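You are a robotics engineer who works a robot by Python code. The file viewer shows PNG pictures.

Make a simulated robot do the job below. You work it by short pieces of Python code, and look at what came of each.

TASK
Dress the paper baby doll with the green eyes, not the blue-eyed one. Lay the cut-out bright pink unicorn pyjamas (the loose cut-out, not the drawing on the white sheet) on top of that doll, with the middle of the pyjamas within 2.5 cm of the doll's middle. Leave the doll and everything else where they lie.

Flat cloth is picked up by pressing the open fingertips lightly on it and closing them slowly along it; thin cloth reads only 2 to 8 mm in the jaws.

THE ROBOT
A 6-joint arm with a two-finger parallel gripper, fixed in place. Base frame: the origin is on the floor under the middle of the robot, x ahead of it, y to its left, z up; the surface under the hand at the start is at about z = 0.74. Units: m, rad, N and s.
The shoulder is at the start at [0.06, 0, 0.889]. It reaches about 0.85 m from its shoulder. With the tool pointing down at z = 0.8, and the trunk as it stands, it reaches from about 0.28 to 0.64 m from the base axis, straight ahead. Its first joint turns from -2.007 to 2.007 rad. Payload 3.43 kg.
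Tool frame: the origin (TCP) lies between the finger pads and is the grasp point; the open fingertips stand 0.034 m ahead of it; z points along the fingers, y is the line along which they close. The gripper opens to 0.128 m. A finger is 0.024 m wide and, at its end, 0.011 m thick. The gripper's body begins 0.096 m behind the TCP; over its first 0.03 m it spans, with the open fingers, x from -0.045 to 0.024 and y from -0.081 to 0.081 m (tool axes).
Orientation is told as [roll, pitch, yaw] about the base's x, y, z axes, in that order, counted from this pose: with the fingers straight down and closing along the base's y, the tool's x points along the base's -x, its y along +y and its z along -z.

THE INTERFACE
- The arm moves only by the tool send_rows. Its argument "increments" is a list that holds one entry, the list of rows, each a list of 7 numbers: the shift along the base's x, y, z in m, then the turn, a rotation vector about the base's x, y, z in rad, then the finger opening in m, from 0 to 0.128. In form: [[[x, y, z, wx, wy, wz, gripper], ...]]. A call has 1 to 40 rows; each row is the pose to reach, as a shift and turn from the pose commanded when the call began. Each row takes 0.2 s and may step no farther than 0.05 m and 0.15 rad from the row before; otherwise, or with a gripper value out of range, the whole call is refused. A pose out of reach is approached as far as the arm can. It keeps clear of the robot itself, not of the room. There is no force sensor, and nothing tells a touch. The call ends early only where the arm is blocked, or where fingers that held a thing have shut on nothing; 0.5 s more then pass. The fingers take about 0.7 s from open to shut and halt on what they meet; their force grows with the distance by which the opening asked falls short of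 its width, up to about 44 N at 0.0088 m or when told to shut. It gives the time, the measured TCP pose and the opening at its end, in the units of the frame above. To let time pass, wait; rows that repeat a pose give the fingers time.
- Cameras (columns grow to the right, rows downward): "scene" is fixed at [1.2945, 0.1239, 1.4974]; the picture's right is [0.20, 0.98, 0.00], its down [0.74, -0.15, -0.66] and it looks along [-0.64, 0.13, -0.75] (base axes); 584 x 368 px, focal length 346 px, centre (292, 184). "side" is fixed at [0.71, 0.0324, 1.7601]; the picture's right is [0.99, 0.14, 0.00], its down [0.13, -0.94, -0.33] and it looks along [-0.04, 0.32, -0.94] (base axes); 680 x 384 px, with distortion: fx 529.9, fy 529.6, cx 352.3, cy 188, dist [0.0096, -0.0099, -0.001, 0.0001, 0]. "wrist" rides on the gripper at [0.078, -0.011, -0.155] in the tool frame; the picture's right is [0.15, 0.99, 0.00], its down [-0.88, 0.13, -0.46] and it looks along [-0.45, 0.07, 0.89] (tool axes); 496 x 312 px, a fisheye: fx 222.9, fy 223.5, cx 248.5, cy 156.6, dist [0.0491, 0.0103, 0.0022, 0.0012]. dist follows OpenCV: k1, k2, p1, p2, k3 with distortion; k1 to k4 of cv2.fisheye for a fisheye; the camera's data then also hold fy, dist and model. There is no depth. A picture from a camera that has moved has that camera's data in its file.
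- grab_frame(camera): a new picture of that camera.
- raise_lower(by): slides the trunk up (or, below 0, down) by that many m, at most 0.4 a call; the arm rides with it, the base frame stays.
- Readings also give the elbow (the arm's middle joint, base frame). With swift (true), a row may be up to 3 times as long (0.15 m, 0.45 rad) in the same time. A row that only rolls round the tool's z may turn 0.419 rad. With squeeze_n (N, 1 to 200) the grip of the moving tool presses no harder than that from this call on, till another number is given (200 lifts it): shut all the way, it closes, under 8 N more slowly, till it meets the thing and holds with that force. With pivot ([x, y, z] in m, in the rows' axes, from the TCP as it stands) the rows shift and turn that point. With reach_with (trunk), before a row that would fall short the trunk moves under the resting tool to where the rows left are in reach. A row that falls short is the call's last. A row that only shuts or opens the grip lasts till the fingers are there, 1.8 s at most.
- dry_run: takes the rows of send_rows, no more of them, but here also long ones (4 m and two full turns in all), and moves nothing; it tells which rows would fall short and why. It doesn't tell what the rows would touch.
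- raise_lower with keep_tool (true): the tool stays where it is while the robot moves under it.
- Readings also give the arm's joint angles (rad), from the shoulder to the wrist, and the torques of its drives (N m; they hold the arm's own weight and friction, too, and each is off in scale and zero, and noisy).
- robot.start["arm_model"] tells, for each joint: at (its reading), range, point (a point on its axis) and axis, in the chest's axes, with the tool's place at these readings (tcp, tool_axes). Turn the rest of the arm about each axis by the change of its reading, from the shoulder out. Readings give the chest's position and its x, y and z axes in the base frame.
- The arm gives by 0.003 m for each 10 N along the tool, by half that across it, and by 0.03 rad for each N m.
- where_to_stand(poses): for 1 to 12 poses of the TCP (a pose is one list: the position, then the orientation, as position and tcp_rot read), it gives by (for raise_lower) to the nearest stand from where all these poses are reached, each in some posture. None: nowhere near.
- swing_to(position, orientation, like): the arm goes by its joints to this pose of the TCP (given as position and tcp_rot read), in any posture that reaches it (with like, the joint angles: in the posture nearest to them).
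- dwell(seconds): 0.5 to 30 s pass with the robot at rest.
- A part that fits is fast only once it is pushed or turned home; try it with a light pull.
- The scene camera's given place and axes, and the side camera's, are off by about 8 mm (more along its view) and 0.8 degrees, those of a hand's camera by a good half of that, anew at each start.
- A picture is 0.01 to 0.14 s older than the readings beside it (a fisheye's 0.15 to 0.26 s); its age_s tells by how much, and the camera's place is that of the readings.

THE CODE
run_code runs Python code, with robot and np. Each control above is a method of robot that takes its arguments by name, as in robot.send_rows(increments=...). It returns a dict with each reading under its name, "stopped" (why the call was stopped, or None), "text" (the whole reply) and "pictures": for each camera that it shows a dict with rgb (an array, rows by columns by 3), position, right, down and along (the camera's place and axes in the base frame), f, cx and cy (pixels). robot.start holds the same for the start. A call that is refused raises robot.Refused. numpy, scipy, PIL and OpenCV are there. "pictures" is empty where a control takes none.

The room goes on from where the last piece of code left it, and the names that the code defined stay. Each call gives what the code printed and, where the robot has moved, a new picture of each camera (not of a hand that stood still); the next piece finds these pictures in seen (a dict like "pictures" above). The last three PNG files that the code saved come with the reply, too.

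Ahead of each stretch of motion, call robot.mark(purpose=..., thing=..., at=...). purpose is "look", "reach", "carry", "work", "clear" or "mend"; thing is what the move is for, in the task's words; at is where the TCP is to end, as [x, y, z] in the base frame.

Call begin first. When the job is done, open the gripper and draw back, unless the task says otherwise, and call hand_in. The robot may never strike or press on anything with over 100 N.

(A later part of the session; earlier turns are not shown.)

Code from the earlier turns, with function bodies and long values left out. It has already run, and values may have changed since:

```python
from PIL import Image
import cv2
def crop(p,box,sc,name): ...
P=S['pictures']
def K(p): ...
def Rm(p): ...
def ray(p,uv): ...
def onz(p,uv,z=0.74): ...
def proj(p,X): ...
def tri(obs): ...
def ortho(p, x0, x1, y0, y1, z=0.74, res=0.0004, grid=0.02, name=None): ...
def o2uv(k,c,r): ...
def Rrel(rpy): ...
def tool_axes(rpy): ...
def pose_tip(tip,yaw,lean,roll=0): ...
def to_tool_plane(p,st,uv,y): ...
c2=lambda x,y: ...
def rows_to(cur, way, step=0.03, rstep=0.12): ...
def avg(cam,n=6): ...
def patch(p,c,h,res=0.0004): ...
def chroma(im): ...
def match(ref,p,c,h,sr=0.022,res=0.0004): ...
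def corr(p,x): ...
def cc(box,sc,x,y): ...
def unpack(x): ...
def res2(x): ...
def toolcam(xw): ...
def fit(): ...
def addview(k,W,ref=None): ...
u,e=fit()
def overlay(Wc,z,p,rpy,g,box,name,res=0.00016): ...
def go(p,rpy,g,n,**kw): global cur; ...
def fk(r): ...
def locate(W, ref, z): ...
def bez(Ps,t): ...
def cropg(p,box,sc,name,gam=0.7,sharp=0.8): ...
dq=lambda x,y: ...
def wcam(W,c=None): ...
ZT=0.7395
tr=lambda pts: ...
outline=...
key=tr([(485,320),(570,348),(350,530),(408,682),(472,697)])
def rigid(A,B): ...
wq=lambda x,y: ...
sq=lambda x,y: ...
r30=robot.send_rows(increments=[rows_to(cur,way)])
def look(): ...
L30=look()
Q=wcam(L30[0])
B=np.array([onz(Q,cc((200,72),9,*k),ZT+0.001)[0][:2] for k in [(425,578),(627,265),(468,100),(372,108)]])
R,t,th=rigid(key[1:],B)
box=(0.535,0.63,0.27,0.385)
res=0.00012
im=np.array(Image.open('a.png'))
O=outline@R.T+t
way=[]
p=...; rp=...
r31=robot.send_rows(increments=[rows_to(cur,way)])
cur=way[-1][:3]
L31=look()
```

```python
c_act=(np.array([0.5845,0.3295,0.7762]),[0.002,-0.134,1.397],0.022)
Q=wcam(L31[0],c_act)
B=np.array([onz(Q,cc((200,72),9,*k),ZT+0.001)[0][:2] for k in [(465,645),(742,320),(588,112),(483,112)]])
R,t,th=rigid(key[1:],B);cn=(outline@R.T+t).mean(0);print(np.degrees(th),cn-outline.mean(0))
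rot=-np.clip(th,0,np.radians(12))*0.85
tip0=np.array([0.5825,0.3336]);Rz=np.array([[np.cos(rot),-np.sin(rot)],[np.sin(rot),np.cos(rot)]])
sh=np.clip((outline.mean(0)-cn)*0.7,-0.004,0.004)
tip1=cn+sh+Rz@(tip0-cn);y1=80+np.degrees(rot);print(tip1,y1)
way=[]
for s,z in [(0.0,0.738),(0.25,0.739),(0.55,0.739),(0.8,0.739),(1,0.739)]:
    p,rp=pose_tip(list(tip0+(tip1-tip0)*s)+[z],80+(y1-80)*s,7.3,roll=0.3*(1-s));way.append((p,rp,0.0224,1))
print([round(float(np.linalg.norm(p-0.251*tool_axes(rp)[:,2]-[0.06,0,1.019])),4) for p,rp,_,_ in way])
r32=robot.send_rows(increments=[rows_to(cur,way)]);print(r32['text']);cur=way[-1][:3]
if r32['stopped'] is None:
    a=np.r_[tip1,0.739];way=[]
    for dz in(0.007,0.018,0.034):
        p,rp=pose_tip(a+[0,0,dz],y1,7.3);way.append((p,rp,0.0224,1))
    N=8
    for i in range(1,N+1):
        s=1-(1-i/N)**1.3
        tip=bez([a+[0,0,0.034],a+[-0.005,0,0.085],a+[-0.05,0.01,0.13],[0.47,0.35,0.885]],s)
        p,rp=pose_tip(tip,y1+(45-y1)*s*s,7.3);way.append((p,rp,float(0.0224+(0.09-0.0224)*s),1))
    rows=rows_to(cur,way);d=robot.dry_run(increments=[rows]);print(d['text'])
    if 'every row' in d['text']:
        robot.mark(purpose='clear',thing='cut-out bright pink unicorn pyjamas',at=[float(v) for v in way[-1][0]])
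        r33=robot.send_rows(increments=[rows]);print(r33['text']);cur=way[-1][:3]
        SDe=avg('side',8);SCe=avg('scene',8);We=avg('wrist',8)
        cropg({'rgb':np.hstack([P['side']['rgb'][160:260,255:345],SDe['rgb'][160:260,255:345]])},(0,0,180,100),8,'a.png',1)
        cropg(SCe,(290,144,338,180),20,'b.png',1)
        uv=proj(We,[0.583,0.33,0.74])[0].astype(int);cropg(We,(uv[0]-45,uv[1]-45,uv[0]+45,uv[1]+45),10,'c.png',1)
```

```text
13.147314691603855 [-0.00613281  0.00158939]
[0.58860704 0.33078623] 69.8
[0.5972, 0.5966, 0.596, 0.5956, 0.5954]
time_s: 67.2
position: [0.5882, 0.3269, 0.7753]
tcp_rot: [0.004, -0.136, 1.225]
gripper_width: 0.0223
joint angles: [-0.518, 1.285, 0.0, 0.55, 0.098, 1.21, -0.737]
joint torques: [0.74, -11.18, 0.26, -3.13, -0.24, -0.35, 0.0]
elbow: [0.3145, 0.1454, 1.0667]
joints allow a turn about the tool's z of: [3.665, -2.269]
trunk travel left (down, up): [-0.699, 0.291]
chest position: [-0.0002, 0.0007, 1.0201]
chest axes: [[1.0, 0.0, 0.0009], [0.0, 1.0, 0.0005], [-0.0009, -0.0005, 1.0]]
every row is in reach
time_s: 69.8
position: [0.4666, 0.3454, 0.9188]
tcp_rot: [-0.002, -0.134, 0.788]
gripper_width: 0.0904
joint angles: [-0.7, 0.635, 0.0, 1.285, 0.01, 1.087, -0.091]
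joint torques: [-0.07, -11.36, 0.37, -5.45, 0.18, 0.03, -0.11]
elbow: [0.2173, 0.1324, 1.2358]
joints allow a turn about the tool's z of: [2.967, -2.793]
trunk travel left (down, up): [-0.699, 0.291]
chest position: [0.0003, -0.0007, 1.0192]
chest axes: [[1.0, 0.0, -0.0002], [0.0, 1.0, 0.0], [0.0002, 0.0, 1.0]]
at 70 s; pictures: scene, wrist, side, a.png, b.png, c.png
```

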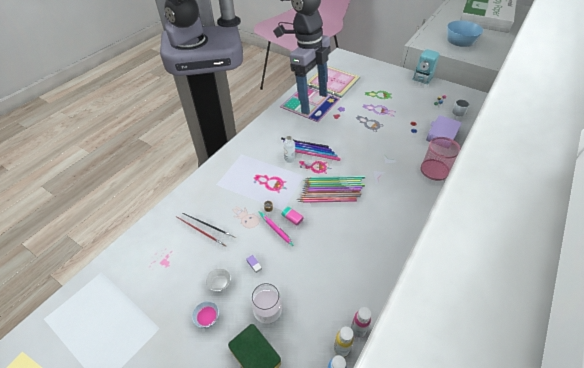

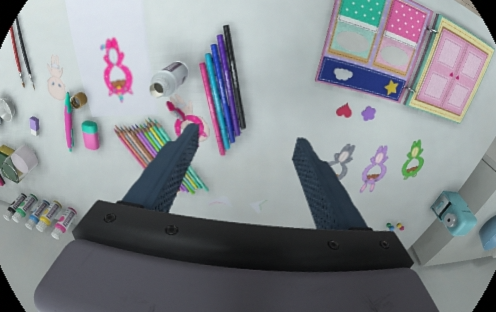

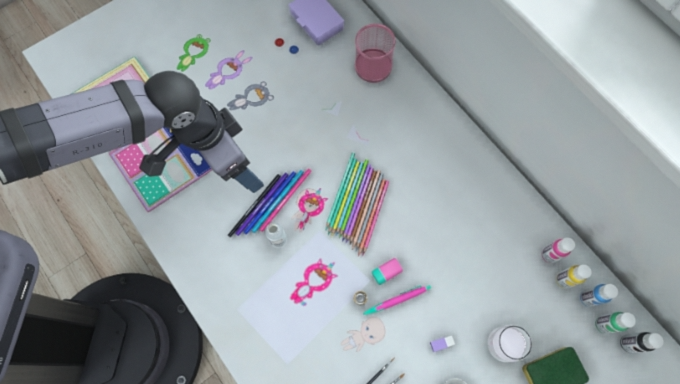

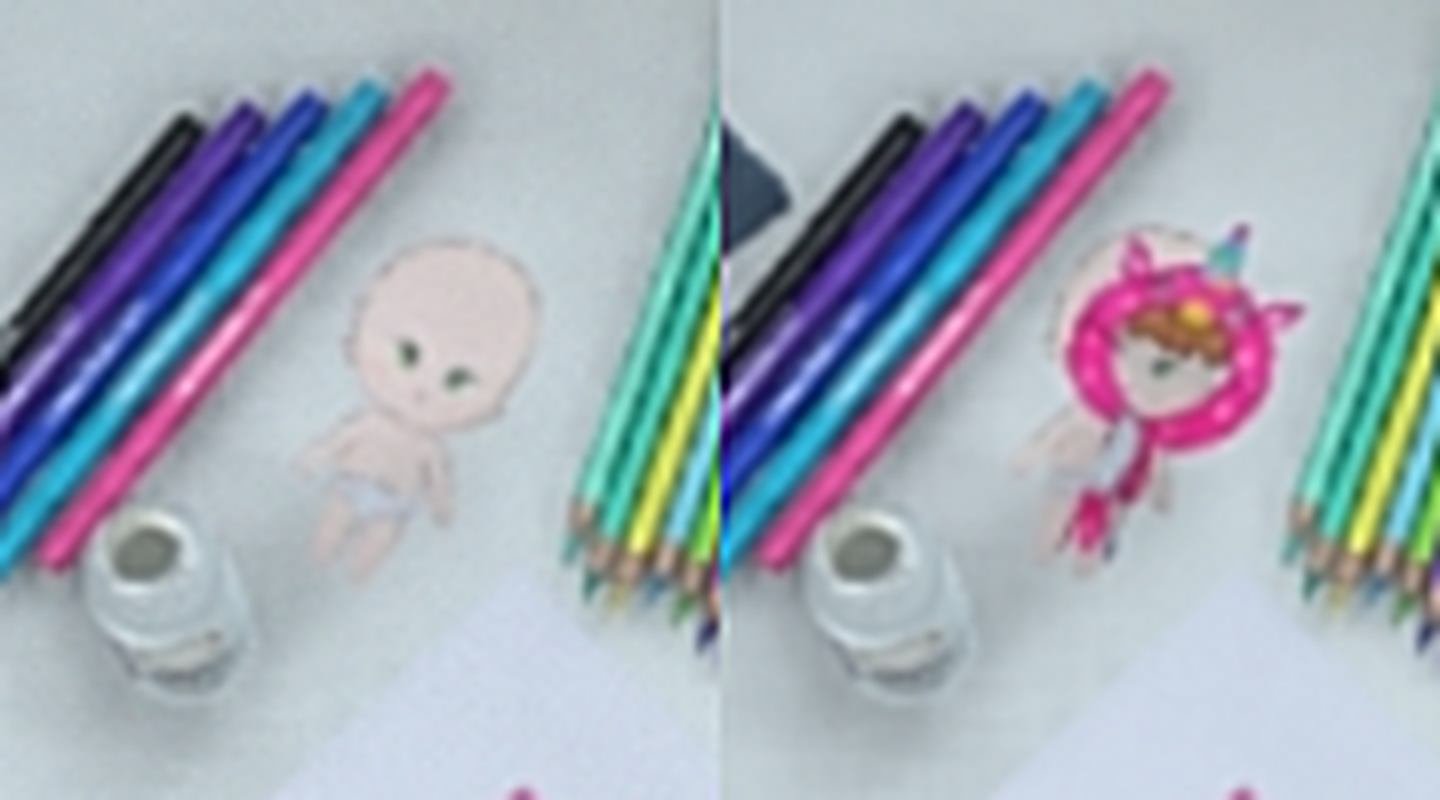

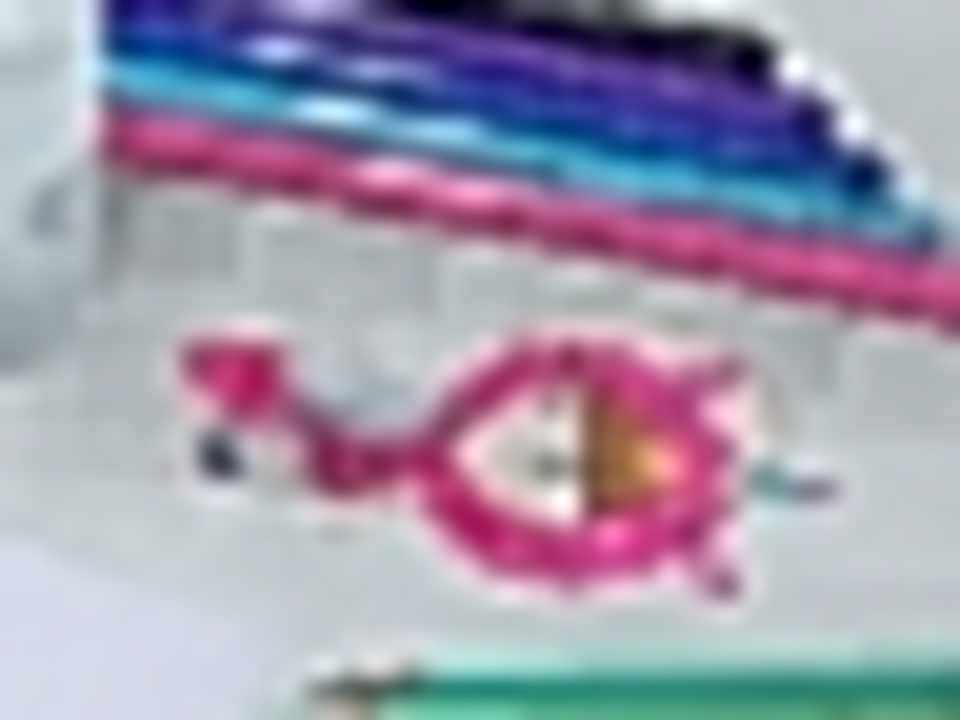

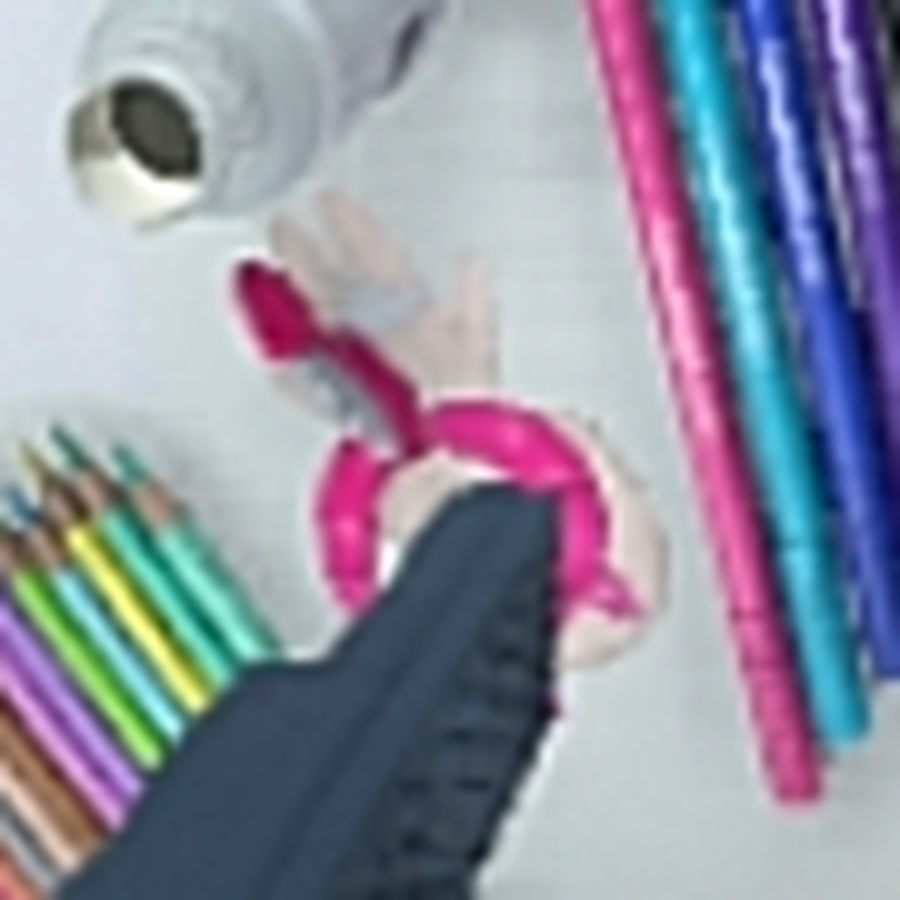

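```python
D=corr(SDe,u[2]);f=lambda x,y,h=0.0,o=720:onz(D,cc((255,160),8,x-o,y),0.7355+h)[0][:2]
d_top,d_ft=f(1170,228),f(1065,572);o_top,o_ft=f(478,243,0,0),f(338,575,0,0)
p_top,p_ft=f(1243,225),f(1080,548,0.017)
print('pyjamas-doll middle [mm]',1000*np.linalg.norm((p_top+p_ft)/2-(d_top+d_ft)/2))
ang=lambda v:np.degrees(np.arctan2(v[1],v[0]))
print('doll shift [mm]',1000*np.linalg.norm((o_top+o_ft)/2-(d_top+d_ft)/2),'turn',ang(d_top-d_ft)-ang(o_top-o_ft))
for k,E in(('side',SDe),('scene',SCe)):
    a=P[k]['rgb'].astype(float);b=E['rgb'].astype(float);b*=np.median(a/(b+1))
    Image.fromarray(np.clip(np.abs(a-b)*3,0,255).astype(np.uint8)).save('diff_'+k+'.png')
```

```text
pyjamas-doll middle [mm] 11.98079743994049
doll shift [mm] 3.671367439625955 turn 5.842207515617048
at 70 s; pictures: diff_side.png, diff_scene.png
```

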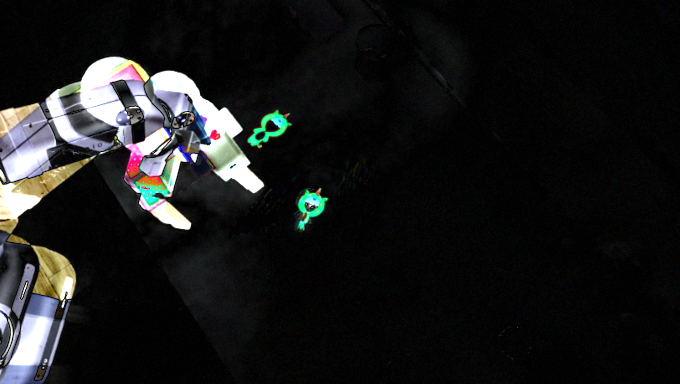

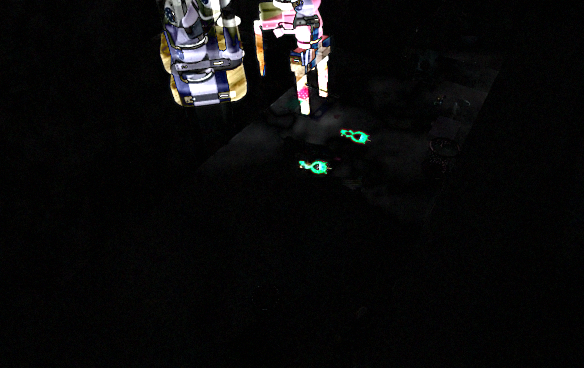

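Request:
hand_in()

```text
Handed in.
```

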